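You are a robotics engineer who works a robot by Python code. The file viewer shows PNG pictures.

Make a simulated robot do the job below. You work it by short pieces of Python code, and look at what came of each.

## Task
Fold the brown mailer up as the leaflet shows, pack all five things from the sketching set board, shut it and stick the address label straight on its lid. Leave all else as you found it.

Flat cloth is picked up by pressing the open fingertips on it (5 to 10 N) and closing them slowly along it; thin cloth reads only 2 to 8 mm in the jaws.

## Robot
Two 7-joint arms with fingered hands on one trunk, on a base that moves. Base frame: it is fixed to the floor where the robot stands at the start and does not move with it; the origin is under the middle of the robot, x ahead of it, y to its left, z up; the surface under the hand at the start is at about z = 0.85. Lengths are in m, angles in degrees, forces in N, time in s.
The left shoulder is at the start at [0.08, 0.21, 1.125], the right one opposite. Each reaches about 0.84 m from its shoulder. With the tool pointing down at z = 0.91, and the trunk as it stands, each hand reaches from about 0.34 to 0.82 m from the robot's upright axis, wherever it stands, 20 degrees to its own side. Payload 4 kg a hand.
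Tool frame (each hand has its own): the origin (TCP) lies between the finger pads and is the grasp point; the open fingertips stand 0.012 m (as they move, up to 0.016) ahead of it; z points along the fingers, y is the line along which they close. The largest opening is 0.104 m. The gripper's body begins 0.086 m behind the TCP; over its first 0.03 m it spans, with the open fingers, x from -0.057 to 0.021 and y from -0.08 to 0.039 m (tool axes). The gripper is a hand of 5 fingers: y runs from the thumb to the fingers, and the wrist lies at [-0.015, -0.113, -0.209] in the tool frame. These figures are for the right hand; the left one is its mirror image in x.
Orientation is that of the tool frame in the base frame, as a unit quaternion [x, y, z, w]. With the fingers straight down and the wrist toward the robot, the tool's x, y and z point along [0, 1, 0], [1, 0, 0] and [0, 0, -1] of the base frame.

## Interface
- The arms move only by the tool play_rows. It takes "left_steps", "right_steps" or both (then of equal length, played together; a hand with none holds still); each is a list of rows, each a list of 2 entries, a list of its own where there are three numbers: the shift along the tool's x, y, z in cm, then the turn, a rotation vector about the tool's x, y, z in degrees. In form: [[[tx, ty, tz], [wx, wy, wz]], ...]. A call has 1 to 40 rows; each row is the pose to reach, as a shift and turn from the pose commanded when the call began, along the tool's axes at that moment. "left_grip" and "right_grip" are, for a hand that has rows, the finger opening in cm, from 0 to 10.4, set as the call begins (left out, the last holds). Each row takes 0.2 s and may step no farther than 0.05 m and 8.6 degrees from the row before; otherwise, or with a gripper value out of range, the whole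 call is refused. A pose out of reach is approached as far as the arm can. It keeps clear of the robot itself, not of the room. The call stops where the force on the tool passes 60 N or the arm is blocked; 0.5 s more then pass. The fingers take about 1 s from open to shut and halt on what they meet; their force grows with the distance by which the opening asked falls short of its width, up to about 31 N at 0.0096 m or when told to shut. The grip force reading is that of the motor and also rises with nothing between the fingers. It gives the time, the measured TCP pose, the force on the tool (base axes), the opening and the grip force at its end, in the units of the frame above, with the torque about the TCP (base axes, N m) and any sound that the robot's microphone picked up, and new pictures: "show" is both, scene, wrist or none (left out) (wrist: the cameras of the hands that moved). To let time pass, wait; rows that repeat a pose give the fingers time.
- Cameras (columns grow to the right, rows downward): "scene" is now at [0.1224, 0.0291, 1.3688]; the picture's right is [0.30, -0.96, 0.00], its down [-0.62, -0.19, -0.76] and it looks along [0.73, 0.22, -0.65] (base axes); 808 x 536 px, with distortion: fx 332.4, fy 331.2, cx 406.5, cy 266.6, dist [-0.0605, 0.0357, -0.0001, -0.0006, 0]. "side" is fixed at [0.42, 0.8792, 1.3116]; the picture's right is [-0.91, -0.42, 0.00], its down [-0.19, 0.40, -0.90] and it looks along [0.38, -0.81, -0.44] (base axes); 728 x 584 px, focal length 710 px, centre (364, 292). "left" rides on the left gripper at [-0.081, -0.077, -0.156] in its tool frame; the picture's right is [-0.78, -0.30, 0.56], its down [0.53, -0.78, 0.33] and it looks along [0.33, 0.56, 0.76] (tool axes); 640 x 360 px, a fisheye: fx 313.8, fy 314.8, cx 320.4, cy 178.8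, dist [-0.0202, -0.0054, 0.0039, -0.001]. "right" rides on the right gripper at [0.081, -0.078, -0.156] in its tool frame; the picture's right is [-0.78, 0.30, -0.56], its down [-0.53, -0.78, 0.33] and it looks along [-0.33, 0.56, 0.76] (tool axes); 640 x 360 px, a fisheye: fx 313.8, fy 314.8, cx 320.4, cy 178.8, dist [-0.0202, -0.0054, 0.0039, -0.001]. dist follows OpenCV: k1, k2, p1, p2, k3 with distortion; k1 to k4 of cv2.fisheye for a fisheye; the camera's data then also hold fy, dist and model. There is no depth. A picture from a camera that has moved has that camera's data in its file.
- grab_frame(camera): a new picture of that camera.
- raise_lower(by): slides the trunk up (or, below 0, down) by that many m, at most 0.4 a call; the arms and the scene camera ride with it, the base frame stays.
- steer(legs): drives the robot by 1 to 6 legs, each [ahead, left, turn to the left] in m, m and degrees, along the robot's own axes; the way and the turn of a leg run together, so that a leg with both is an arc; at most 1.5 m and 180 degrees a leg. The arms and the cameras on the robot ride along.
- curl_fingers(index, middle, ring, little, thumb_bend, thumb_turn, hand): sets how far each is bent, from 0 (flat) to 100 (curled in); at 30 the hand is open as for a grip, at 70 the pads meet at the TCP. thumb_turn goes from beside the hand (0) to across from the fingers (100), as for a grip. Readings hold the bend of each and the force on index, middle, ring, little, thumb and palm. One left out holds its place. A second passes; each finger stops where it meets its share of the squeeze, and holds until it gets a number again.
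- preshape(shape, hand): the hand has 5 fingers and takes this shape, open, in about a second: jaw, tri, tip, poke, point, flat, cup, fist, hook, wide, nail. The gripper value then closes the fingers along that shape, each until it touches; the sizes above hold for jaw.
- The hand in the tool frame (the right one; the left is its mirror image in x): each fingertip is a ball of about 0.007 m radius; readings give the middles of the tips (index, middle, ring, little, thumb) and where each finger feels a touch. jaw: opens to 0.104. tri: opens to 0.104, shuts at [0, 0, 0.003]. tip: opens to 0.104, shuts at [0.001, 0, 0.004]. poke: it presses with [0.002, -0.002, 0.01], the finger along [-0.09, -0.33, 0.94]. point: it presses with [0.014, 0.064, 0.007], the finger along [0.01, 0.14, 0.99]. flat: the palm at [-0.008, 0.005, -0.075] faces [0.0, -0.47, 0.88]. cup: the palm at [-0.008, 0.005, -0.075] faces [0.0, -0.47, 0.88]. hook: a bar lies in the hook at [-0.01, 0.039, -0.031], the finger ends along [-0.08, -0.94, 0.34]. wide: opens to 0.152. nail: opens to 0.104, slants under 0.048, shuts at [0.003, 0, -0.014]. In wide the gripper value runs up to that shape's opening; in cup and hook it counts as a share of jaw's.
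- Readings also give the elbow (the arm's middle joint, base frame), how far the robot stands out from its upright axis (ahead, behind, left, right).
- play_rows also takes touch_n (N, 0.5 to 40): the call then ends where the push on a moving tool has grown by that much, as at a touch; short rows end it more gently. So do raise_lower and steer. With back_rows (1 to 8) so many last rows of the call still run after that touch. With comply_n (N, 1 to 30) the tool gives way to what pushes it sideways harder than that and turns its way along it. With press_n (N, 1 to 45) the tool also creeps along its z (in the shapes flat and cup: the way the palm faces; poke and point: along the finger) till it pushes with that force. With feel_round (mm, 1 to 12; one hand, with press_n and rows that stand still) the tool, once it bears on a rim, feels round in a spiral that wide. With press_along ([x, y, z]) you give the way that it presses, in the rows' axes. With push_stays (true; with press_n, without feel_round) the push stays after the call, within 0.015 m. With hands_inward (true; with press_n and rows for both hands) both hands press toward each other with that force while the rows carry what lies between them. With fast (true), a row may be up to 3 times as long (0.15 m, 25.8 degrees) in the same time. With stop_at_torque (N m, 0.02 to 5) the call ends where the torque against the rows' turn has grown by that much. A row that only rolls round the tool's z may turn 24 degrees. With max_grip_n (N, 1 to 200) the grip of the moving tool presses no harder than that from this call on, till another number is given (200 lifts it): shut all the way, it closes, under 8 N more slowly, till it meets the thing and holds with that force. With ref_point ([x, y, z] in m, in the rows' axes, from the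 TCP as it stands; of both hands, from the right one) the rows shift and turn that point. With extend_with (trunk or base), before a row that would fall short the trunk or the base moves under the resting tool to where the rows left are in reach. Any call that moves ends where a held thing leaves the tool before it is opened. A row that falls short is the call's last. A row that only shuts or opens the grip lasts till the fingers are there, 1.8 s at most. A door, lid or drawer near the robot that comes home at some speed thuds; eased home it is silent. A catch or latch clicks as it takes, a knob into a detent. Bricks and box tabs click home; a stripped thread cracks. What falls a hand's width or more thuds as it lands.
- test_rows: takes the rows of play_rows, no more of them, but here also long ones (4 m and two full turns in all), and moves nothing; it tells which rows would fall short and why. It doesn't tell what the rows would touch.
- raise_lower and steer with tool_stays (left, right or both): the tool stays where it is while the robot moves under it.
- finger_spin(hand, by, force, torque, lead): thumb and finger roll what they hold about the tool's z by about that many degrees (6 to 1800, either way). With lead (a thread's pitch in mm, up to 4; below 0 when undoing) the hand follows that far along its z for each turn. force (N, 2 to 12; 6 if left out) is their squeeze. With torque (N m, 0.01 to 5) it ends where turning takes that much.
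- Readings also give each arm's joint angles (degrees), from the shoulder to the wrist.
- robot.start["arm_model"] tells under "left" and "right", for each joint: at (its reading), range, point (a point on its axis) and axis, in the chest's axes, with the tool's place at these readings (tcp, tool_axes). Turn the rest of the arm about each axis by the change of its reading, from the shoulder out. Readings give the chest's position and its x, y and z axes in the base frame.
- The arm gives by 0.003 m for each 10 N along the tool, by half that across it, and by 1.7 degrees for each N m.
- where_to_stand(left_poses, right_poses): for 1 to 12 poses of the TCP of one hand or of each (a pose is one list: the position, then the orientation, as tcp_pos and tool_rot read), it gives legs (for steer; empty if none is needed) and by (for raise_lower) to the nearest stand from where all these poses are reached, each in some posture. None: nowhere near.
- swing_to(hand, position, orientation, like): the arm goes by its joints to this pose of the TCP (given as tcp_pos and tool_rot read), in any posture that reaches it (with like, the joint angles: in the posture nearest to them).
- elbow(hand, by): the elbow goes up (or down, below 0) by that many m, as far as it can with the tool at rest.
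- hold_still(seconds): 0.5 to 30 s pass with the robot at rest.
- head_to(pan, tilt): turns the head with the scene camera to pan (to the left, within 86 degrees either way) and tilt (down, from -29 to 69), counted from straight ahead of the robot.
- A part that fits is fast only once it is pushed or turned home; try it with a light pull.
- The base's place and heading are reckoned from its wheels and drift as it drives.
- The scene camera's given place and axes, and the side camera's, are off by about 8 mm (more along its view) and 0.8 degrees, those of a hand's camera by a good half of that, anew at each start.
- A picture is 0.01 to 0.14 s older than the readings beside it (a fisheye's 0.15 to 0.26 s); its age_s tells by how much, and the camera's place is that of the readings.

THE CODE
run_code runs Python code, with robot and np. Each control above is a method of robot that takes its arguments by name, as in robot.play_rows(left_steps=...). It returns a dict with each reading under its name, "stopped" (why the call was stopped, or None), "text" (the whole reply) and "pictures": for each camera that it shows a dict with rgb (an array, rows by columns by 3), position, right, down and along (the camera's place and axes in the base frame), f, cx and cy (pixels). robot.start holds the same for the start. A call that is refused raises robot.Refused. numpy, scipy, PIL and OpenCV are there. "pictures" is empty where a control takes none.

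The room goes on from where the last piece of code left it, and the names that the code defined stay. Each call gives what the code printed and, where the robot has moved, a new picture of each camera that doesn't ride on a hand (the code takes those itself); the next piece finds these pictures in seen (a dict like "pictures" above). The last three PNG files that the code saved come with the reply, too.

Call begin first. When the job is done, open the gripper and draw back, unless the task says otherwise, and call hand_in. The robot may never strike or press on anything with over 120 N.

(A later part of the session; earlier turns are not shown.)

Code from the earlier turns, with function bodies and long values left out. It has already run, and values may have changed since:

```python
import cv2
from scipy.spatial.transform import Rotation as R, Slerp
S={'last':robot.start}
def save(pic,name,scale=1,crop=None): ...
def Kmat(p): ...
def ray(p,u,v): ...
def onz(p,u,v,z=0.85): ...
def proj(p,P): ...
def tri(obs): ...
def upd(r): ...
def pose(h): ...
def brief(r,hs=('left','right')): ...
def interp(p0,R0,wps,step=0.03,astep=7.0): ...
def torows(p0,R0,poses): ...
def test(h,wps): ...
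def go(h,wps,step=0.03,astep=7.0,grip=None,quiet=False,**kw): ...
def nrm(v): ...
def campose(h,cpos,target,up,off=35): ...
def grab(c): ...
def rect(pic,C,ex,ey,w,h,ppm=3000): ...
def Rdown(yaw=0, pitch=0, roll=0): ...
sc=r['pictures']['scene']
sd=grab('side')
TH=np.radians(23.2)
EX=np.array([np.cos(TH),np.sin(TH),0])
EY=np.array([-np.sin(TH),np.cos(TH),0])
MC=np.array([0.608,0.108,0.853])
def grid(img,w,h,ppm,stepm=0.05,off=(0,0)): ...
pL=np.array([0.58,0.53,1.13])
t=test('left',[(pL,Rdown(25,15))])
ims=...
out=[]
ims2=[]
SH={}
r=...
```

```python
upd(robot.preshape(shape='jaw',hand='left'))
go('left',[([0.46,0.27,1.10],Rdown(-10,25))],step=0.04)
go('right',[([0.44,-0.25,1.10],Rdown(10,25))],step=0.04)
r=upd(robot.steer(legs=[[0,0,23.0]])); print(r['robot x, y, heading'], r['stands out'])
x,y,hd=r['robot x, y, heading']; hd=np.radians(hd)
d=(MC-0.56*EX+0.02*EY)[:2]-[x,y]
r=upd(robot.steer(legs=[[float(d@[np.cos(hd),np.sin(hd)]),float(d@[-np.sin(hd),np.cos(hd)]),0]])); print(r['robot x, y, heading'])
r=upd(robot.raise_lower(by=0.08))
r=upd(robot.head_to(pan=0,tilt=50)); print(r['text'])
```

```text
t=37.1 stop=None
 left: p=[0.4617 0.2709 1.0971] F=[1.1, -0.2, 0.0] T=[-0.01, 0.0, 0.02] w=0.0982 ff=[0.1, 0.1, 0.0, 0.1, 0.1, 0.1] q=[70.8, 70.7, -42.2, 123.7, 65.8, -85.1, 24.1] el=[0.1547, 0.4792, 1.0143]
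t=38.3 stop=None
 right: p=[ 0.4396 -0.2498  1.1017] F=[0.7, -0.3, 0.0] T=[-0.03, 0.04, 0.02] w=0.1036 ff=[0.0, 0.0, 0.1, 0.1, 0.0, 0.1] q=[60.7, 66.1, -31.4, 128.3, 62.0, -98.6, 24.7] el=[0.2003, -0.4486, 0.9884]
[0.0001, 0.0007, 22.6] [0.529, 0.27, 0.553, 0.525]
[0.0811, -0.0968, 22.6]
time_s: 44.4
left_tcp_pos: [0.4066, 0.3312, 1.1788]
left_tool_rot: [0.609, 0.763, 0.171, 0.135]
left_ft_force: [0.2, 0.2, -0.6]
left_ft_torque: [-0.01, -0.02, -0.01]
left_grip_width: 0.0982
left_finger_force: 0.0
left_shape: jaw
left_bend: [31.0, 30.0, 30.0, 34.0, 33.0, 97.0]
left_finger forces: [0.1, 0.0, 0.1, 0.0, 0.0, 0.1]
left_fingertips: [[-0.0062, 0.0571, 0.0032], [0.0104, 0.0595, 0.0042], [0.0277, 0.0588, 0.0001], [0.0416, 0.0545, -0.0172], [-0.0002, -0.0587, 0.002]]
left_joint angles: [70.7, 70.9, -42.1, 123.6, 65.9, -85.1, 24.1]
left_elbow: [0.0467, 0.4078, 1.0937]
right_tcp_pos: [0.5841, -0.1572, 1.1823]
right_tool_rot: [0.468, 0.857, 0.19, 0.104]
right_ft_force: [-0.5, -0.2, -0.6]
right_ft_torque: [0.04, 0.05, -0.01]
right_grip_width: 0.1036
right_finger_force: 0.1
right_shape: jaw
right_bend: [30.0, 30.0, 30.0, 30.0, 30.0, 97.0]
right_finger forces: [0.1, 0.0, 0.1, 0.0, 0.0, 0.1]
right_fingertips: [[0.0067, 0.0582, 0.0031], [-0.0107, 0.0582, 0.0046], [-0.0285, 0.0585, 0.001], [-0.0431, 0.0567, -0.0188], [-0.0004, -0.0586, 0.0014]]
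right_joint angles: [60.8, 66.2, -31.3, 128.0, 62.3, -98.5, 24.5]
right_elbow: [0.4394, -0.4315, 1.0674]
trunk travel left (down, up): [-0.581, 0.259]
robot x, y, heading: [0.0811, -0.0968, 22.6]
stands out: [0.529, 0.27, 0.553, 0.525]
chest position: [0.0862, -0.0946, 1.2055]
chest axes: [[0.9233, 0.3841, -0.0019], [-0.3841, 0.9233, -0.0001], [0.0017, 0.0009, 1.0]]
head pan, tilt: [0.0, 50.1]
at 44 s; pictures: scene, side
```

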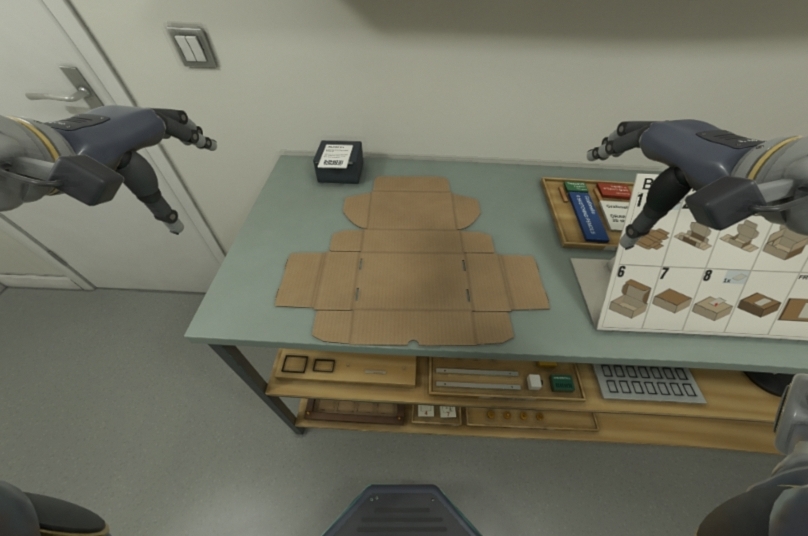

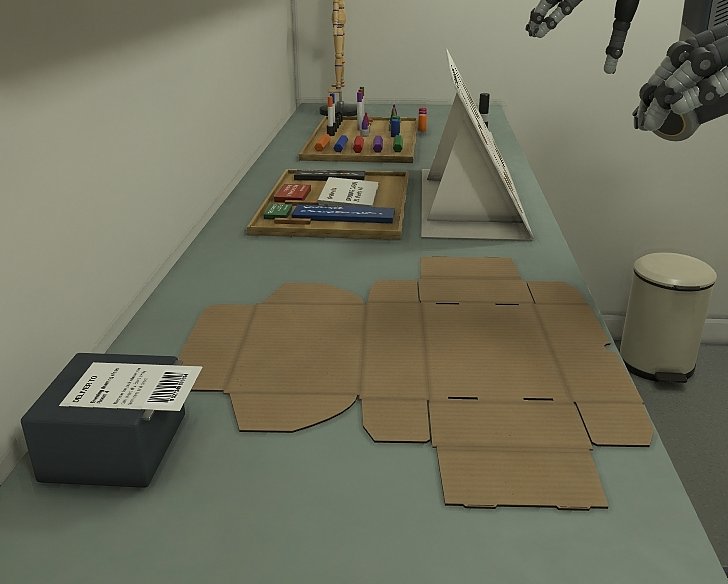

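```python
WO=np.array([0.608,0.108,0.85]); WR=R.from_euler('z',23.2,degrees=True)
def W(u,v=None,z=None):
    p=np.array([u,v,z] if v is not None else u,float); return WO+WR.apply(p)
def toW(p): return WR.inv().apply(np.array(p,float)-WO)
def Q(yaw=0,pitch=0,roll=0): return WR*Rdown(yaw,pitch,roll)
def tipsW(h,r=None):
    r=r or S['last']; return toW(np.array(r[h+'_tcp_pos'])+R.from_quat(r[h+'_tool_rot']).apply(np.array(r[h+'_fingertips'])))
def brief(r,hs=('left','right')):
    s=f"t={r.get('time_s')} stop={r.get('stopped')}"
    for h in hs:
        s+=f"\n {h}: tcpW={toW(r[h+'_tcp_pos'])} F={np.round(WR.inv().apply(r[h+'_ft_force']),1)} w={r[h+'_grip_width']} ff={r[h+'_finger forces']} q={np.round(r[h+'_joint angles']).astype(int).tolist()} elW={np.round(toW(r[h+'_elbow']),2)}"
    for l in r['text'].split('\n'):
        if any(w in l.lower() for w in ('sound','heard','click','thud','short','microphone')): print('  !!',l)
    print(s)
CAL=[]
for pan,tilt in ((0,50),(20,60),(-20,42)):
    r=upd(robot.head_to(pan=pan,tilt=tilt)); CAL.append(('scene',grab('scene')))
CAL.append(('side',grab('side')))
upd(robot.head_to(pan=0,tilt=50))
for h,sg in (('right',-1),('left',1)):
    for (u,v,z,yaw,pit) in ((0.0,0.15,0.17,0,5),(0.05,0.03,0.12,-40,5),(0.02,0.16,0.10,15,25),(-0.02,0.12,0.13,-15,-10)):
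        wp=[(W(u,sg*v,z),Q(sg*yaw,pit))]
        t=robot.test_rows(**{h+'_steps':torows(*pose(h),wp)})
        if 'every row' not in t['text']: print(t['text']); continue
        go(h,wp,step=0.04); upd(robot.hold_still(seconds=0.5)); CAL.append((h,grab(h)))
    go(h,[(W(-0.17,sg*0.27,0.25),Q(-sg*10,25))],step=0.04)
hs=[c[1]['rgb'] for c in CAL if c[0] in('left','right')]
while len(hs)%2: hs.append(hs[-1]*0)
save(np.vstack([np.hstack(hs[i:i+2]) for i in range(0,len(hs),2)]),'a')
```

```text
t=51.1 stop=None
 right: tcpW=[ 0.0018 -0.1506  0.1688] F=[-0.2  0.2 -0.7] w=0.1036 ff=[0.0, 0.0, 0.0, 0.0, 0.0, 0.1] q=[36, 61, -58, 101, 32, -91, 38] elW=[-0.29 -0.36  0.2 ]
t=54.0 stop=None
 right: tcpW=[ 0.0481 -0.0284  0.12  ] F=[0.1 0.3 0.1] w=0.1036 ff=[0.1, 0.1, 0.1, 0.0, 0.0, 0.0] q=[24, 63, -60, 77, 55, -67, -1] elW=[-0.25 -0.31  0.21]
t=56.7 stop=None
 right: tcpW=[ 0.0227 -0.1608  0.0997] F=[-0.1  1.  -0.4] w=0.1036 ff=[0.1, 0.0, 0.0, 0.1, 0.0, 0.0] q=[38, 35, -68, 103, -13, -74, 52] elW=[-0.36 -0.31  0.1 ]
t=58.9 stop=None
 right: tcpW=[-0.0233 -0.1197  0.1308] F=[-0.3 -0.2 -0.4] w=0.1036 ff=[0.1, 0.0, 0.0, 0.1, 0.0, 0.1] q=[29, 58, -52, 91, 42, -97, 21] elW=[-0.27 -0.33  0.19]
t=61.3 stop=None
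 right: tcpW=[-0.1695 -0.2706  0.2508] F=[-0.4 -0.2  0.1] w=0.1036 ff=[0.0, 0.0, 0.0, 0.0, 0.0, 0.0] q=[75, 39, -32, 137, 61, -97, 2] elW=[-0.45 -0.36  0.11]
t=63.0 stop=None
 left: tcpW=[-0.002   0.1497  0.1705] F=[-0.  -0.1 -0.5] w=0.0982 ff=[0.0, 0.0, 0.0, 0.1, 0.0, 0.0] q=[36, 70, -69, 101, 38, -88, 52] elW=[-0.26  0.41  0.24]
t=65.6 stop=None
 left: tcpW=[0.0513 0.0311 0.1203] F=[-0.2  0.5  0.6] w=0.0982 ff=[0.0, 0.0, 0.0, 0.1, 0.0, 0.0] q=[22, 69, -69, 76, 58, -61, 7] elW=[-0.23  0.35  0.24]
t=68.4 stop=None
 left: tcpW=[0.0203 0.1596 0.1025] F=[-0.1  0.  -0.7] w=0.0982 ff=[0.1, 0.1, 0.0, 0.0, 0.0, 0.0] q=[36, 47, -80, 102, -9, -82, 67] elW=[-0.31  0.37  0.15]
t=70.7 stop=None
 left: tcpW=[-0.0202  0.1218  0.127 ] F=[-0.3 -1.2 -0.4] w=0.0982 ff=[0.0, 0.0, 0.1, 0.0, 0.0, 0.0] q=[29, 65, -62, 90, 47, -92, 31] elW=[-0.25  0.37  0.22]
t=73.0 stop=None
 left: tcpW=[-0.1719  0.2698  0.2491] F=[-0.2 -0.1 -0.1] w=0.0982 ff=[0.0, 0.0, 0.0, 0.0, 0.0, 0.1] q=[83, 45, -48, 143, 59, -89, 14] elW=[-0.47  0.43  0.13]
at 73 s; pictures: scene, side, a.png
```

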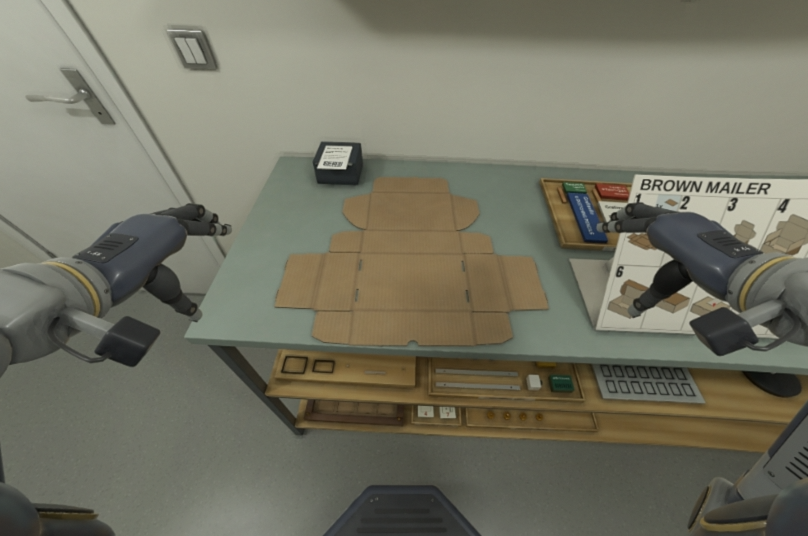

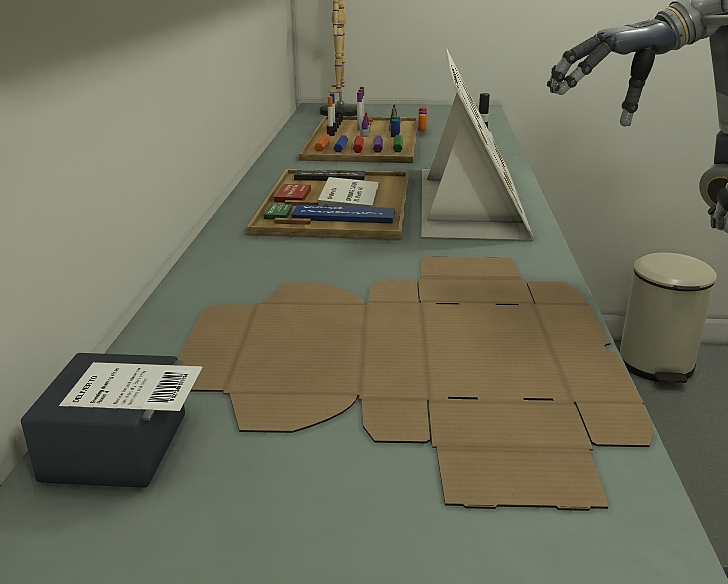

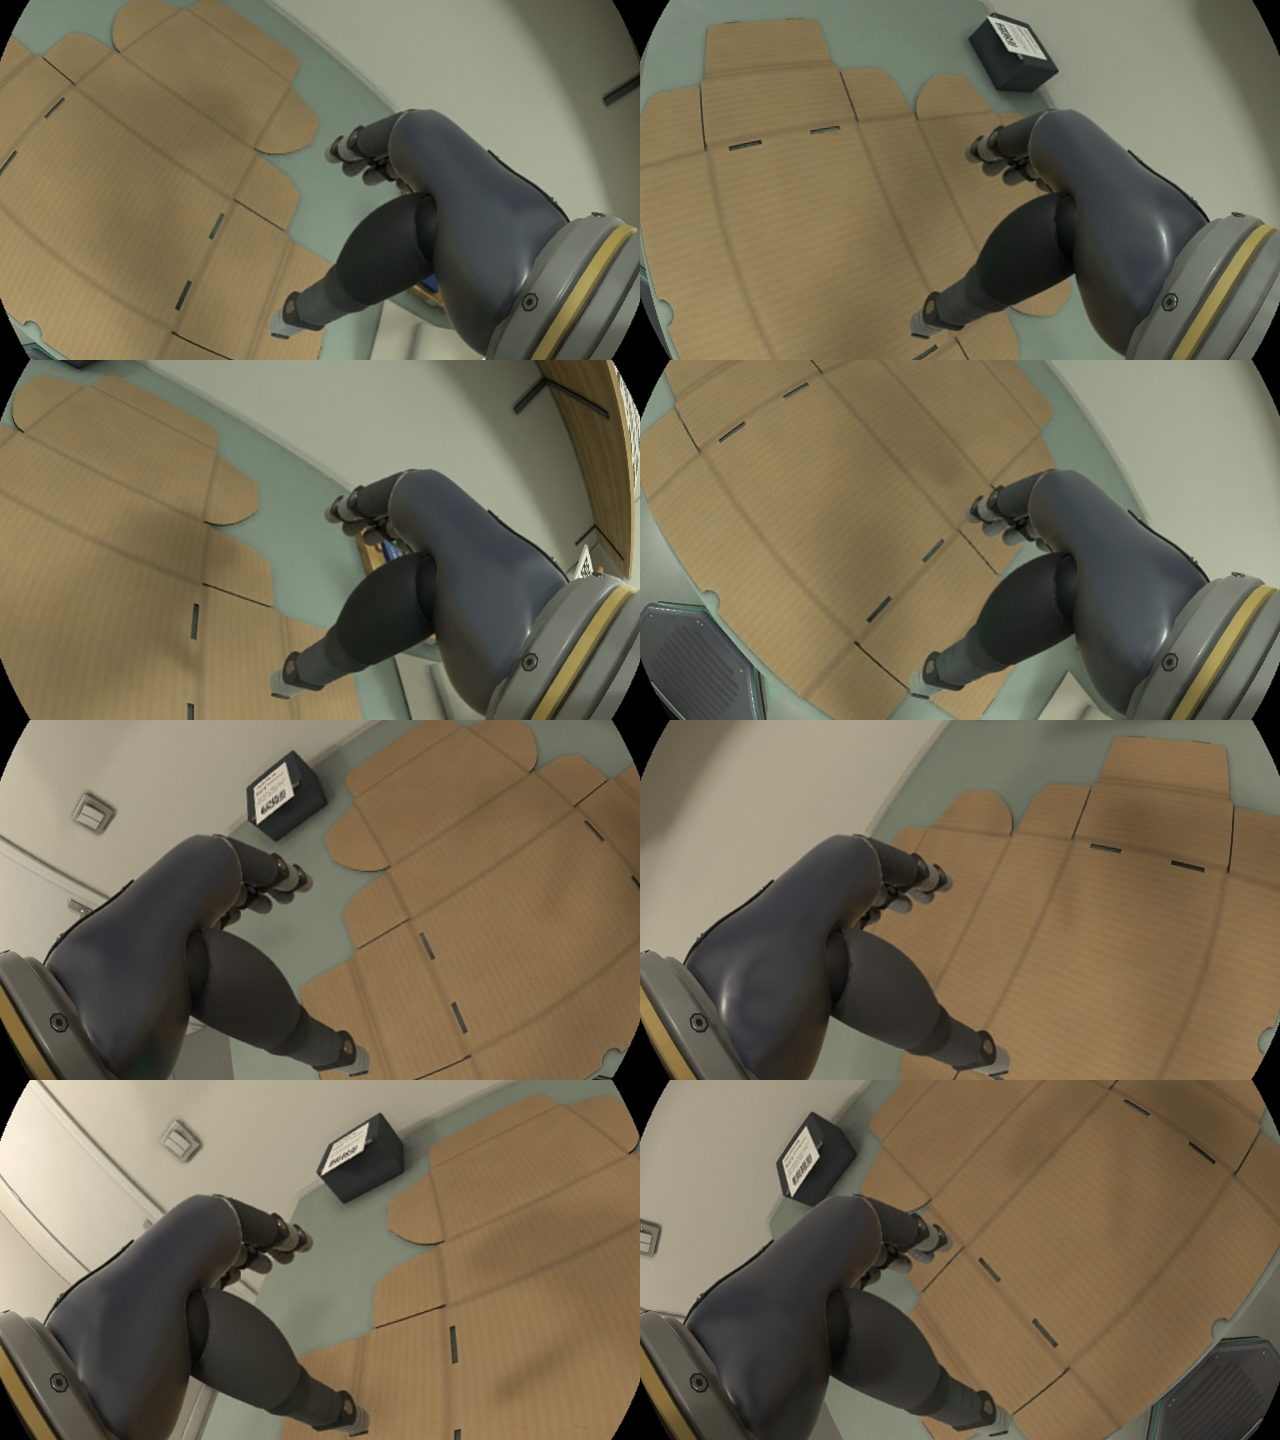

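```python
from scipy.optimize import least_squares
COR={k:np.zeros(6) for k in ('scene','side','left','right')}
def cor(name,pic,c=None):
    c=COR[name] if c is None else c
    M=np.stack([pic['right'],pic['down'],pic['along']],1); U,_,Vt=np.linalg.svd(M); M=U@Vt
    M2=M@R.from_rotvec(c[3:]).as_matrix(); q=dict(pic)
    q['position']=np.array(pic['position'])+M@c[:3]; q['right'],q['down'],q['along']=M2.T
    return q
WEX=WR.apply([1,0,0]); WEY=WR.apply([0,1,0])
def topview(pic,u,v,z,w,h,ppm): return rect(pic,W(u,v,z),-WEY,WEX,w,h,ppm)
def feat(a):
    a=a.astype(np.float32); return cv2.GaussianBlur(a[...,0]-a[...,1]+0.15*a[...,0],(0,0),1.2)
FP=[(0.041,0.116),(-0.044,0.116),(0.041,-0.117),(-0.044,-0.117),(0.072,0.284),(-0.075,0.284),(0.072,-0.284),(-0.075,-0.284),(0.078,0.197),(0.078,-0.195),(-0.083,0.197),(-0.083,-0.195),(0.157,0.12),(0.157,-0.12),(0.145,0.187),(0.145,-0.187),(0.28,0.182),(0.28,-0.179),(0.305,-0.11),(0.305,0.113),(0.378,-0.10),(-0.154,0.0),(-0.147,0.187),(-0.147,-0.187),(0.08,0.125),(0.08,-0.125),(-0.083,0.125),(-0.083,-0.125)]
ZT=0.003; ppm=2000
refp=cor('side',CAL[3][1],np.zeros(6))
TP=[feat(topview(refp,u,v,0.003,0.05,0.05,ppm)) for u,v in FP]
XY=np.array(FP)
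for it in range(3):
    OBS=[]
    for ci,(nm,pic) in enumerate(CAL):
        pc=cor(nm,pic)
        for fi,(u,v) in enumerate(XY):
            P=W(u,v,ZT)
            if (P-pc['position'])@pc['along']<0.05: continue
            uv=proj(pc,P)[0]; H_,W_=pic['rgb'].shape[:2]
            if not(15<uv[0]<W_-15 and 15<uv[1]<H_-15): continue
            m=0.02 if it==0 else 0.008
            im=feat(topview(pc,u,v,ZT,0.05+2*m,0.05+2*m,ppm))
            res=cv2.matchTemplate(im,TP[fi],cv2.TM_CCOEFF_NORMED); _,mx,_,(j,i)=cv2.minMaxLoc(res)
            if mx<0.7 or i in(0,res.shape[0]-1) or j in (0,res.shape[1]-1): continue
            du=-(i-m*ppm)/ppm; dv=-(j-m*ppm)/ppm
            OBS.append((ci,fi,proj(pc,W(u+du,v+dv,ZT))[0],mx))
    names=['scene','side','left','right']
    def resid(x):
        C={n:x[6*i:6*i+6] for i,n in enumerate(names)}; z=x[24]; xy=x[25:].reshape(-1,2)
        P=W(np.c_[xy,np.full(len(xy),z)])
        pr=[proj(cor(nm,pic,C[nm]),P) for nm,pic in CAL]
        e=np.concatenate([pr[ci][fi]-uv for ci,fi,uv,_ in OBS])/0.7
        pri=np.concatenate([C[n]/np.array([s,s,s*1.5,a,a,a]) for n,s,a in (('scene',.006,.01),('side',.012,.02),('left',.003,.006),('right',.003,.006))])
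        return np.r_[e,pri,(xy-np.array(FP)).ravel()/0.05]
    x0=np.r_[np.concatenate([COR[n] for n in names]),ZT,XY.ravel()]
    so=least_squares(resid,x0,loss='soft_l1',x_scale=0.01)
    for i,n in enumerate(names): COR[n]=so.x[6*i:6*i+6]
    ZT=so.x[24]; XY=so.x[25:].reshape(-1,2)
    e=resid(so.x)[:2*len(OBS)]*0.7
    print(it,len(OBS),'med',np.median(np.abs(e)),'rms',e.std(),'z',ZT)
for n in names: print(n,COR[n][:3]*1000,np.degrees(COR[n][3:]))
print(np.c_[np.array(FP),XY,XY-FP])
print([sum(1 for o in OBS if o[0]==ci) for ci in range(len(CAL))])
```

```text
0 215 med 0.16972132033356502 rms 0.9442412262727968 z 0.003167090414453955
1 211 med 0.14526090697671634 rms 0.4976934696398593 z 0.0031271088773535765
2 211 med 0.1549142142253146 rms 0.5156587980138891 z 0.0031685136982688724
scene [-2.7586  2.8987  6.8954] [ 0.1056  0.6363 -0.4411]
side [-11.8919   0.2567   8.6895] [0.204  0.6629 0.5527]
left [ 0.5586  1.0349 12.3813] [ 0.3607  0.5506 -0.2252]
right [0.7903 3.0101 2.5527] [-0.3756  0.1775 -0.0385]
[[ 0.041   0.116   0.0457  0.1121  0.0047 -0.0039]
 [-0.044   0.116  -0.0388  0.1136  0.0052 -0.0024]
 [ 0.041  -0.117   0.0416 -0.1213  0.0006 -0.0043]
 [-0.044  -0.117  -0.0426 -0.1201  0.0014 -0.0031]
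 [ 0.072   0.284   0.079   0.279   0.007  -0.005 ]
 [-0.075   0.284  -0.0671  0.2814  0.0079 -0.0026]
 [ 0.072  -0.284   0.071  -0.2896 -0.001  -0.0056]
 [-0.075  -0.284  -0.0755 -0.2871 -0.0005 -0.0031]
 [ 0.078   0.197   0.0834  0.1915  0.0054 -0.0055]
 [ 0.078  -0.195   0.0775 -0.2008 -0.0005 -0.0058]
 [-0.083   0.197  -0.0764  0.1953  0.0066 -0.0017]
 [-0.083  -0.195  -0.0824 -0.1972  0.0006 -0.0022]
 [ 0.157   0.12    0.1609  0.1124  0.0039 -0.0076]
 [ 0.157  -0.12    0.1574 -0.1274  0.0004 -0.0074]
 [ 0.145   0.187   0.1499  0.1812  0.0049 -0.0058]
 [ 0.145  -0.187   0.1448 -0.1942 -0.0002 -0.0072]
 [ 0.28    0.182   0.2842  0.1733  0.0042 -0.0087]
 [ 0.28   -0.179   0.28   -0.1886 -0.     -0.0096]
 [ 0.305  -0.11    0.3051 -0.1211  0.0001 -0.0111]
 [ 0.305   0.113   0.3087  0.1031  0.0037 -0.0099]
 [ 0.378  -0.1     0.3788 -0.1108  0.0008 -0.0108]
 [-0.154   0.     -0.1506  0.0001  0.0034  0.0001]
 [-0.147   0.187  -0.1402  0.1863  0.0068 -0.0007]
 [-0.147  -0.187  -0.1455 -0.1877  0.0015 -0.0007]
 [ 0.08    0.125   0.0845  0.1206  0.0045 -0.0044]
 [ 0.08   -0.125   0.0805 -0.1305  0.0005 -0.0055]
 [-0.083   0.125  -0.0774  0.123   0.0056 -0.002 ]
 [-0.083  -0.125  -0.0816 -0.1277  0.0014 -0.0027]]
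[28, 28, 28, 28, 15, 14, 10, 10, 15, 14, 9, 12]
at 73 s; pictures: none, as the robot has not moved
```

```python
_grab=lambda c: robot.grab_frame(camera=c)['pictures'][c]
def grab(c): return cor(c,_grab(c))
BOX=dict(u=0.0017,v=-0.0037,yaw=-1.0,z=0.0015,roll=0,pitch=0,front=0,back=0,lid=0,tuck=0,
         eFL=0,eFR=0,eBL=0,eBR=0,sL=0,sR=0,tL=0,tR=0,iL=0,iR=0,dL=0,dR=0)
A_=0.080; B_=0.1245; H_=0.0775
def boxframe(b=None):
    b=b or BOX; return np.array([b['u'],b['v'],b['z']]), R.from_euler('xyz',[b['roll'],b['pitch'],b['yaw']],degrees=True)
def Bw(u,v=None,z=None,b=None):
    p=np.array([u,v,z] if v is not None else u,float); o,Rb=boxframe(b); return W(o+Rb.apply(p))
def toB(p,b=None):
    o,Rb=boxframe(b); return Rb.inv().apply(toW(p)-o)
def QB(yaw=0,pitch=0,roll=0): return Q(yaw+BOX['yaw'],pitch,roll)
def panels(b=None):
    b=b or BOX; out={}; FR={}
    # frame: origin on hinge, columns: e (away from hinge), t (along hinge), n (inner face normal)
    def child(par,o,e,t,ang):
        po,PM=par; e=PM@np.array(e,float); t=PM@np.array(t,float); n=PM[:,2]; a=np.radians(ang)
        return (po+PM@np.array(o,float), np.stack([e*np.cos(a)+n*np.sin(a),t,n*np.cos(a)-e*np.sin(a)],1))
    def add(name,fr,poly):
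        FR[name]=fr; out[name]=fr[0]+np.array([[x,y,0] for x,y in poly])@fr[1].T; return fr
    o,Rb=boxframe(b); base=(W(o),(WR*Rb).as_matrix())
    add('base',base,[(-A_,-B_),(A_,-B_),(A_,B_),(-A_,B_)])
    wb=0.121
    fr=add('front',child(base,(-A_,0,0),(-1,0,0),(0,1,0),b['front']),[(0,-wb),(H_,-wb),(H_,-0.011),(H_-0.011,0),(H_,0.011),(H_,wb),(0,wb)])
    bk=add('back',child(base,(A_,0,0),(1,0,0),(0,1,0),b['back']),[(0,-wb),(H_,-wb),(H_,wb),(0,wb)])
    ld=add('lid',child(bk,(H_,0,0),(1,0,0),(0,1,0),b['lid']),[(0,-0.112),(0.155,-0.112),(0.155,0.112),(0,0.112)])
    add('tuck',child(ld,(0.155,0,0),(1,0,0),(0,1,0),b['tuck']),[(0,-0.108),(0.055,-0.108),(0.067,-0.103),(0.072,-0.09),(0.072,0.09),(0.067,0.103),(0.055,0.108),(0,0.108)])
    ear=[(0,0.002),(0.070,0.002),(0.074,0.006),(0.074,0.060),(0.05,0.072),(0,0.075)]
    for s,sg in (('L',1),('R',-1)):
        add('eF'+s,child(fr,(0,sg*wb,0),(0,sg,0),(1,0,0),b['eF'+s]),ear)
        add('eB'+s,child(bk,(0,sg*wb,0),(0,sg,0),(1,0,0),b['eB'+s]),ear)
        add('d'+s,child(ld,(0,sg*0.112,0),(0,sg,0),(1,0,0),b['d'+s]),[(0,0.003),(0.015,0.006),(0.035,0.019),(0.052,0.04),(0.069,0.068),(0.069,0.124),(0,0.149)])
        sw=add('s'+s,child(base,(0,sg*B_,0),(0,sg,0),(1,0,0),b['s'+s]),[(0,-0.081),(H_,-0.081),(H_,0.081),(0,0.081)])
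        tp=add('t'+s,child(sw,(H_,0,0),(1,0,0),(0,1,0),b['t'+s]),[(0,-0.078),(0.008,-0.078),(0.008,0.078),(0,0.078)])
        add('i'+s,child(tp,(0.008,0,0),(1,0,0),(0,1,0),b['i'+s]),[(0,-0.077),(0.075,-0.073),(0.075,-0.057),(0.078,-0.056),(0.078,-0.03),(0.075,-0.029),(0.075,0.029),(0.078,0.03),(0.078,0.056),(0.075,0.057),(0.075,0.073),(0,0.077)])
    panels.FR=FR
    return out
def overlay(pic,b=None,scale=2,crop=None,pts=None,wire=True):
    a=pic['rgb']; x0=y0=0
    if crop is not None: x0,y0,x1,y1=crop; a=a[y0:y1,x0:x1]
    a=cv2.resize(np.ascontiguousarray(a),None,fx=scale,fy=scale,interpolation=cv2.INTER_CUBIC)
    tr=lambda uv:((uv+0.5-[x0,y0])*scale-0.5)
    if wire:
      for nme,P in panels(b).items():
        Pd=np.concatenate([np.linspace(P[i],P[(i+1)%len(P)],6)[:-1] for i in range(len(P))])
        if np.any((Pd-pic['position'])@pic['along']<0.01): continue
        cv2.polylines(a,[np.round(tr(proj(pic,Pd))*16).astype(np.int32)],True,(0,255,255),1,cv2.LINE_AA,4)
    if pts is not None:
        for uv in tr(proj(pic,pts)): cv2.circle(a,(int(round(uv[0])),int(round(uv[1]))),3,(255,0,0),-1)
    return a
save(overlay(cor('side',CAL[3][1]),scale=2.5,crop=(160,240,680,520)),'a')
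save(overlay(cor('right',CAL[5][1]),scale=2.2,pts=np.array(S['last']['right_tcp_pos'])[None]),'b')
save(overlay(cor('left',CAL[8][1]),scale=2.2),'c')
```

```text
at 73 s; pictures: a.png, b.png, c.png
```

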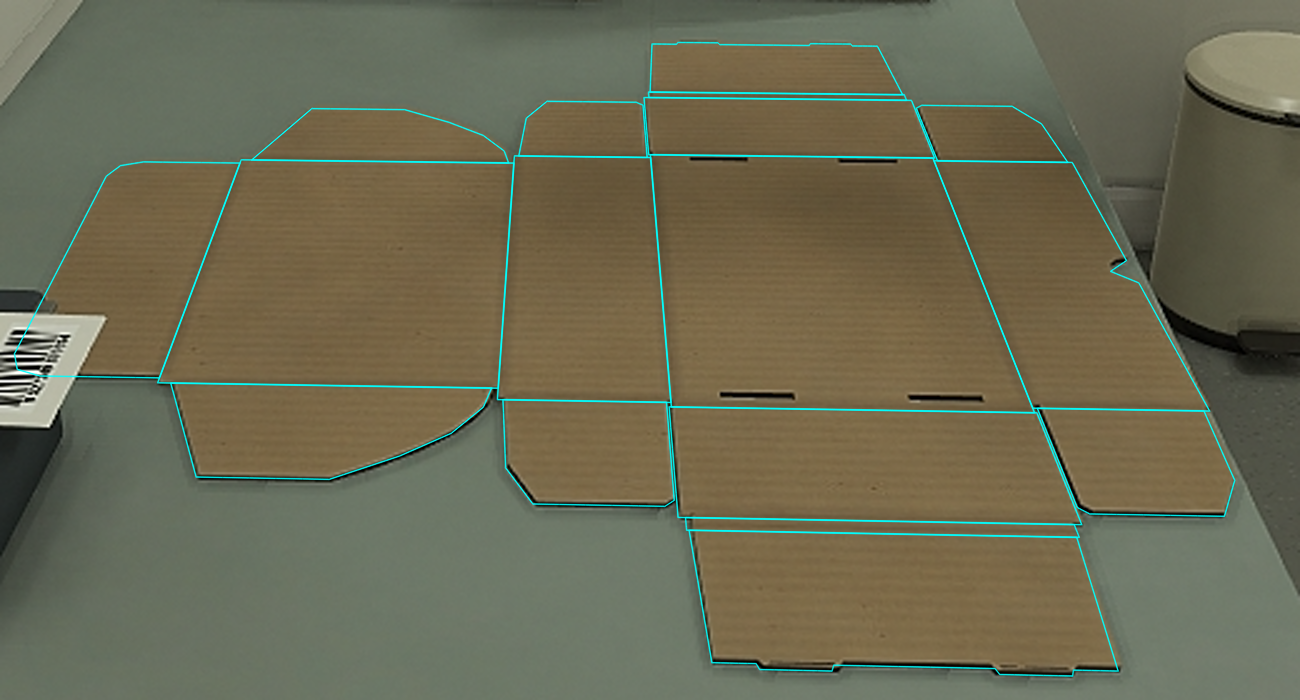

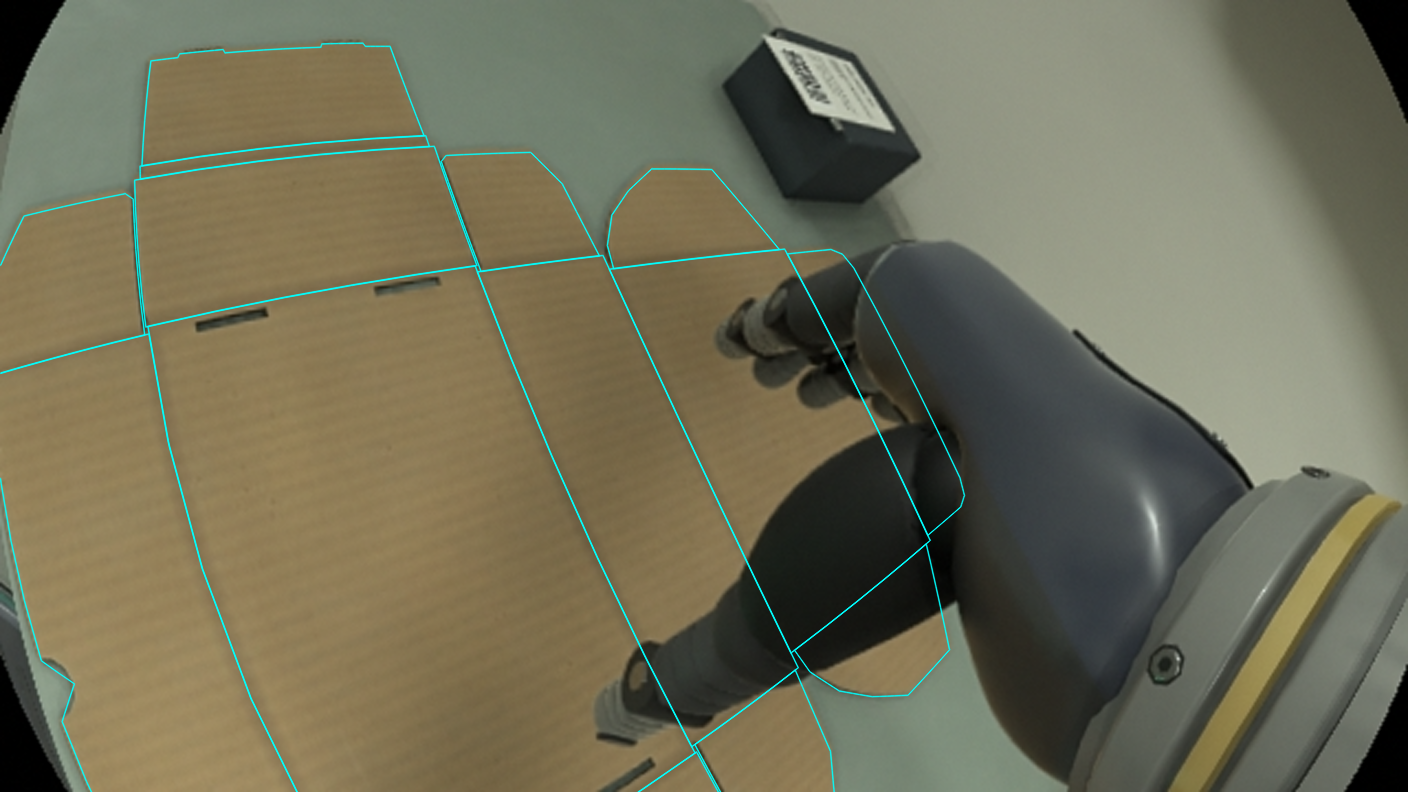

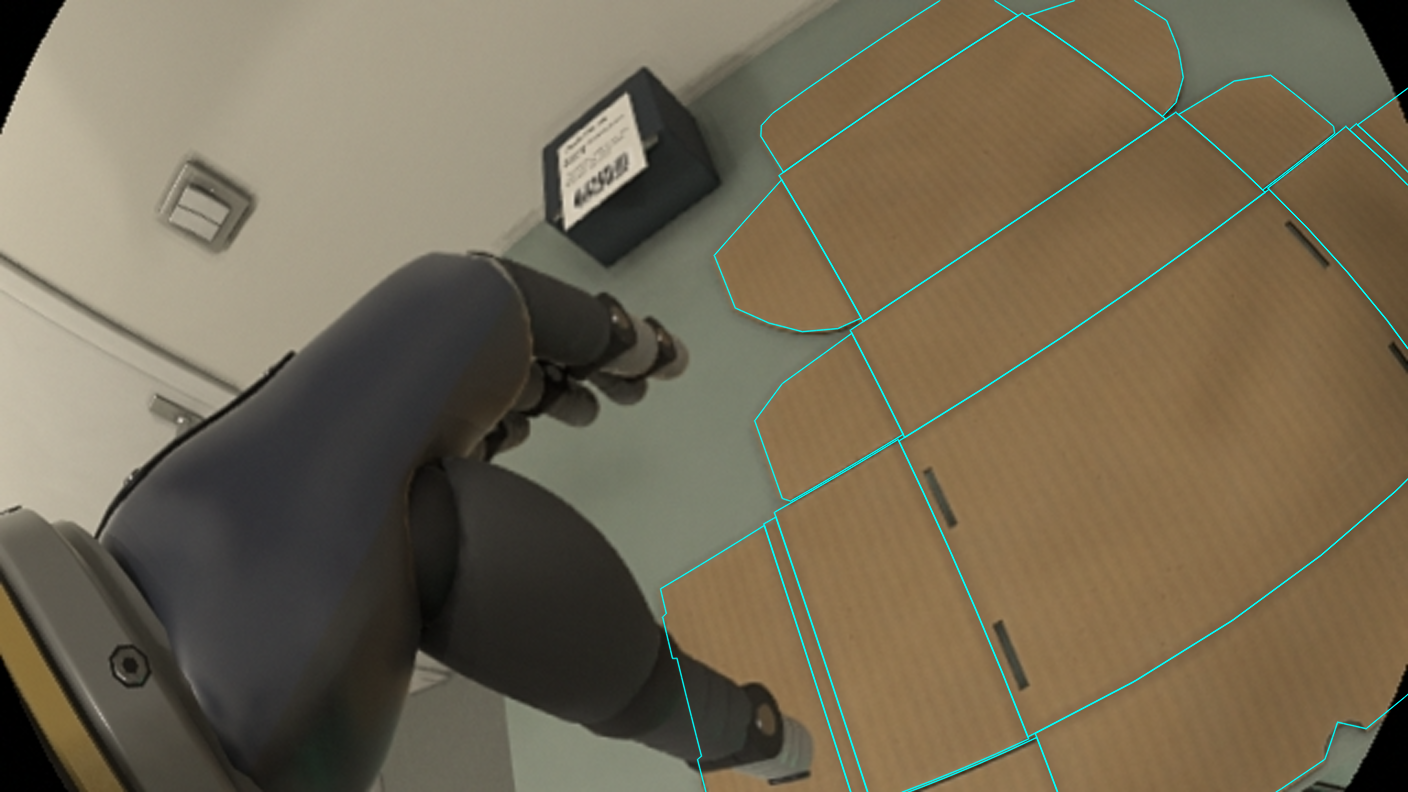

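```python
def tipl(h,i): return np.array(S['last'][h+'_fingertips'][i])
def at(h,i,P,Rr): return (np.array(P)-Rr.apply(tipl(h,i) if isinstance(i,int) else np.array(i)),Rr)
def tipsB(h): return toB(W(tipsW(h)))
def still(n=2): return [[[0,0,0],[0,0,0]]]*n
def grip(h,g,n=3,**kw): return upd(robot.play_rows(**{h+'_steps':still(n),h+'_grip':g},**kw))
def shape(h,s): return upd(robot.preshape(shape=s,hand=h))
def reach(h,wps):
    t=robot.test_rows(**{h+'_steps':torows(*pose(h),[(np.array(p,float),q) for p,q in wps])})
    ok='every row' in t['text']
    if not ok: print(t['text'].split('\n')[0])
    return ok
def move(h,d,**kw):
    p,q=pose(h); return go(h,[(p+WR.apply(d),q)],**kw)
def press(h,n,rows=5,stay=True,d=(0,0,-1)):
    p,q=pose(h)
    return upd(robot.play_rows(**{h+'_steps':still(rows)},press_n=n,push_stays=stay,press_along=q.inv().apply(WR.apply(d)).tolist()))
q=QB(55,0)
go('right',[(Bw(0,-0.03,0.12),q),(Bw(0,-0.03,0.03),q)],step=0.04)
r=move('right',[0,0,-0.03],step=0.004,touch_n=2); print(tipsW('right'))
r=press('right',14); brief(r,('right',)); print(tipsW('right')); print(r['text'])
```

```text
t=76.3 stop=None
 right: tcpW=[ 0.0003 -0.034   0.0311] F=[0.2 0.3 0.7] w=0.1036 ff=[0.0, 0.1, 0.0, 0.1, 0.0, 0.0] q=[24, 49, -57, 76, 55, -70, -23] elW=[-0.29 -0.3   0.15]
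t=78.1 stop=stopped in row 6 (right hand): the force on the tool changed by as much as was asked; the commanded pose now lies on the row's line, as far along as the tool got
 right: tcpW=[ 0.0007 -0.0335  0.0151] F=[ 0.2  0.6 -0.2] w=0.1036 ff=[0.0, 0.0, 0.0, 0.0, 0.0, 0.0] q=[25, 48, -58, 75, 55, -68, -24] elW=[-0.29 -0.3   0.15]
[[ 0.0291  0.0177  0.0118]
 [ 0.0432  0.0076  0.0103]
 [ 0.0579 -0.0025  0.0139]
 [ 0.0688 -0.0124  0.0337]
 [-0.0331 -0.0814  0.0139]]
t=79.6 stop=None
 right: tcpW=[ 0.0022 -0.0326  0.0126] F=[-2.2 -2.1 14.4] w=0.1037 ff=[0.1, 13.6, 0.1, 0.1, 1.2, 0.1] q=[25, 47, -58, 75, 55, -66, -25] elW=[-0.3  -0.3   0.14]
[[ 0.0308  0.0186  0.011 ]
 [ 0.0452  0.0078  0.0099]
 [ 0.0595 -0.0018  0.0133]
 [ 0.0699 -0.0121  0.0331]
 [-0.0336 -0.0813  0.0095]]
time_s: 79.6
left_tcp_pos: [0.3427, 0.2888, 1.1]
left_tool_rot: [0.607, 0.764, 0.172, 0.135]
left_ft_force: [0.0, 0.9, 0.3]
left_mean force: [0.03, -0.03, 0.18]
left_ft_torque: [-0.04, 0.0, 0.01]
left_grip_width: 0.0982
left_finger_force: 0.1
left_shape: jaw
left_bend: [31.0, 30.0, 30.0, 34.0, 33.0, 97.0]
left_finger forces: [0.0, 0.0, 0.1, 0.0, 0.0, 0.0]
left_fingertips: [[-0.0062, 0.0571, 0.0032], [0.0104, 0.0595, 0.0042], [0.0277, 0.0588, 0.0001], [0.0416, 0.0545, -0.0172], [-0.0002, -0.0587, 0.002]]
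left_joint angles: [83.3, 45.2, -48.0, 142.8, 59.2, -89.2, 14.7]
left_elbow: [0.0061, 0.3198, 0.9865]
right_tcp_pos: [0.6229, 0.0789, 0.8626]
right_tool_rot: [0.109, 0.994, 0.013, 0.004]
right_ft_force: [-1.2, -2.8, 14.4]
right_mean force: [-1.08, -1.82, 11.05]
right_still pressing with: 14
right_ft_torque: [0.64, -0.29, 0.02]
right_grip_width: 0.1037
right_finger_force: 0.0
right_shape: jaw
right_bend: [30.0, 31.0, 30.0, 30.0, 29.0, 97.0]
right_finger forces: [0.1, 13.6, 0.1, 0.1, 1.2, 0.1]
right_fingertips: [[0.0067, 0.0582, 0.0031], [-0.0113, 0.0578, 0.0043], [-0.0285, 0.0585, 0.001], [-0.0431, 0.0567, -0.0188], [0.0007, -0.0605, 0.0015]]
right_touch: [-, [-0.0096, 0.0617, 0.0122], -, -, [0.0003, -0.0602, 0.0076]]
right_joint angles: [25.1, 47.1, -57.9, 75.0, 54.8, -66.0, -25.3]
right_elbow: [0.4486, -0.2836, 0.9927]
right joints allow a turn about the tool's z of: [170.0, -80.0]
trunk travel left (down, up): [-0.581, 0.259]
robot x, y, heading: [0.0811, -0.0968, 22.6]
stands out: [0.641, 0.27, 0.488, 0.391]
chest position: [0.0837, -0.0942, 1.206]
chest axes: [[0.9233, 0.384, 0.0002], [-0.384, 0.9233, -0.0001], [-0.0002, 0.0, 1.0]]
head pan, tilt: [-0.1, 50.0]
at 80 s; pictures: scene, side
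```

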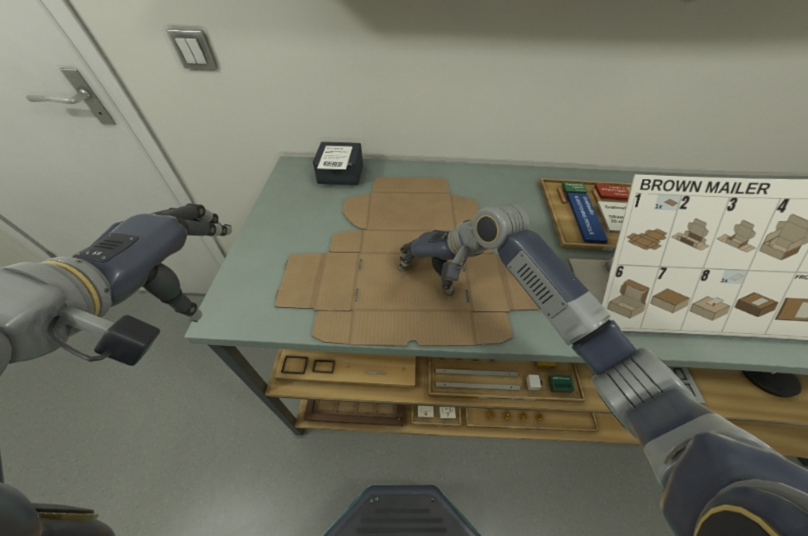

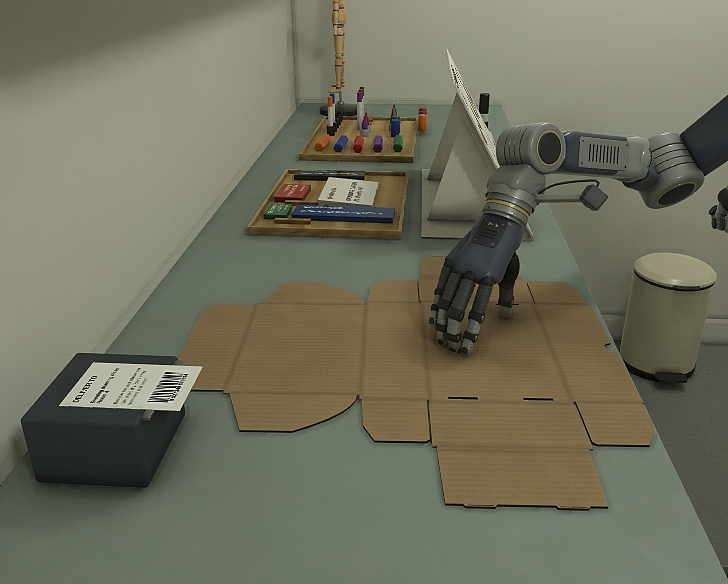

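```python
p,q=pose('right')
r=upd(robot.play_rows(right_steps=[[[0,0,0],[1.0,0,0]],[[0,0,0],[2.0,0,0]]]+[[[0,0,0],[2.0,0,0]]]*3,press_n=16,push_stays=True)); brief(r,('right',))
go('left',[(Bw(0.05,0.25,0.10),QB(0,0))],step=0.04)
shape('left','nail'); r=grip('left',4.4); print(r['left_bend'],r['left_fingertips'])
r=upd(robot.curl_fingers(thumb_bend=40,thumb_turn=10,hand='left')); print(r['left_bend'],r['left_fingertips'])
go('left',[at('left',0,Bw(0.095,0.255,0.03),QB(0,0))])
sdp=grab('side'); save(sdp,'a',4,(380,330,660,540)); save(grab('left'),'b',2)
```

```text
t=80.9 stop=None
 right: tcpW=[ 0.0006 -0.0337  0.0142] F=[-4.9 -4.4 15.6] w=0.1035 ff=[0.0, 16.1, 0.0, 0.0, 0.0, 0.0] q=[24, 48, -58, 74, 55, -67, -25] elW=[-0.29 -0.3   0.15]
t=83.4 stop=None
 left: tcpW=[0.0567 0.2441 0.0992] F=[-0.7 -0.8  0. ] w=0.0982 ff=[0.1, 0.0, 0.1, 0.1, 0.1, 0.0] q=[40, 59, -60, 82, 36, -77, 25] elW=[-0.3   0.4   0.19]
[63.0, 93.0, 95.0, 96.0, 40.0, 100.0] [[-0.0008, 0.0299, -0.014], [0.0096, -0.0039, -0.0472], [0.0251, -0.0072, -0.0553], [0.0353, -0.0076, -0.0608], [-0.0015, -0.0302, -0.0149]]
[63.0, 93.0, 95.0, 96.0, 35.0, 96.0] [[-0.0008, 0.0299, -0.014], [0.0096, -0.0039, -0.0472], [0.0251, -0.0072, -0.0553], [0.0353, -0.0076, -0.0608], [-0.0196, -0.0383, -0.0022]]
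t=88.7 stop=None
 left: tcpW=[0.072  0.2515 0.0185] F=[ 0.2  0.3 -0.3] w=0.0724 ff=[0.0, 0.1, 0.0, 0.0, 0.0, 0.0] q=[39, 52, -63, 73, 32, -65, 22] elW=[-0.31  0.39  0.16]
at 89 s; pictures: scene, side, a.png, b.png
```

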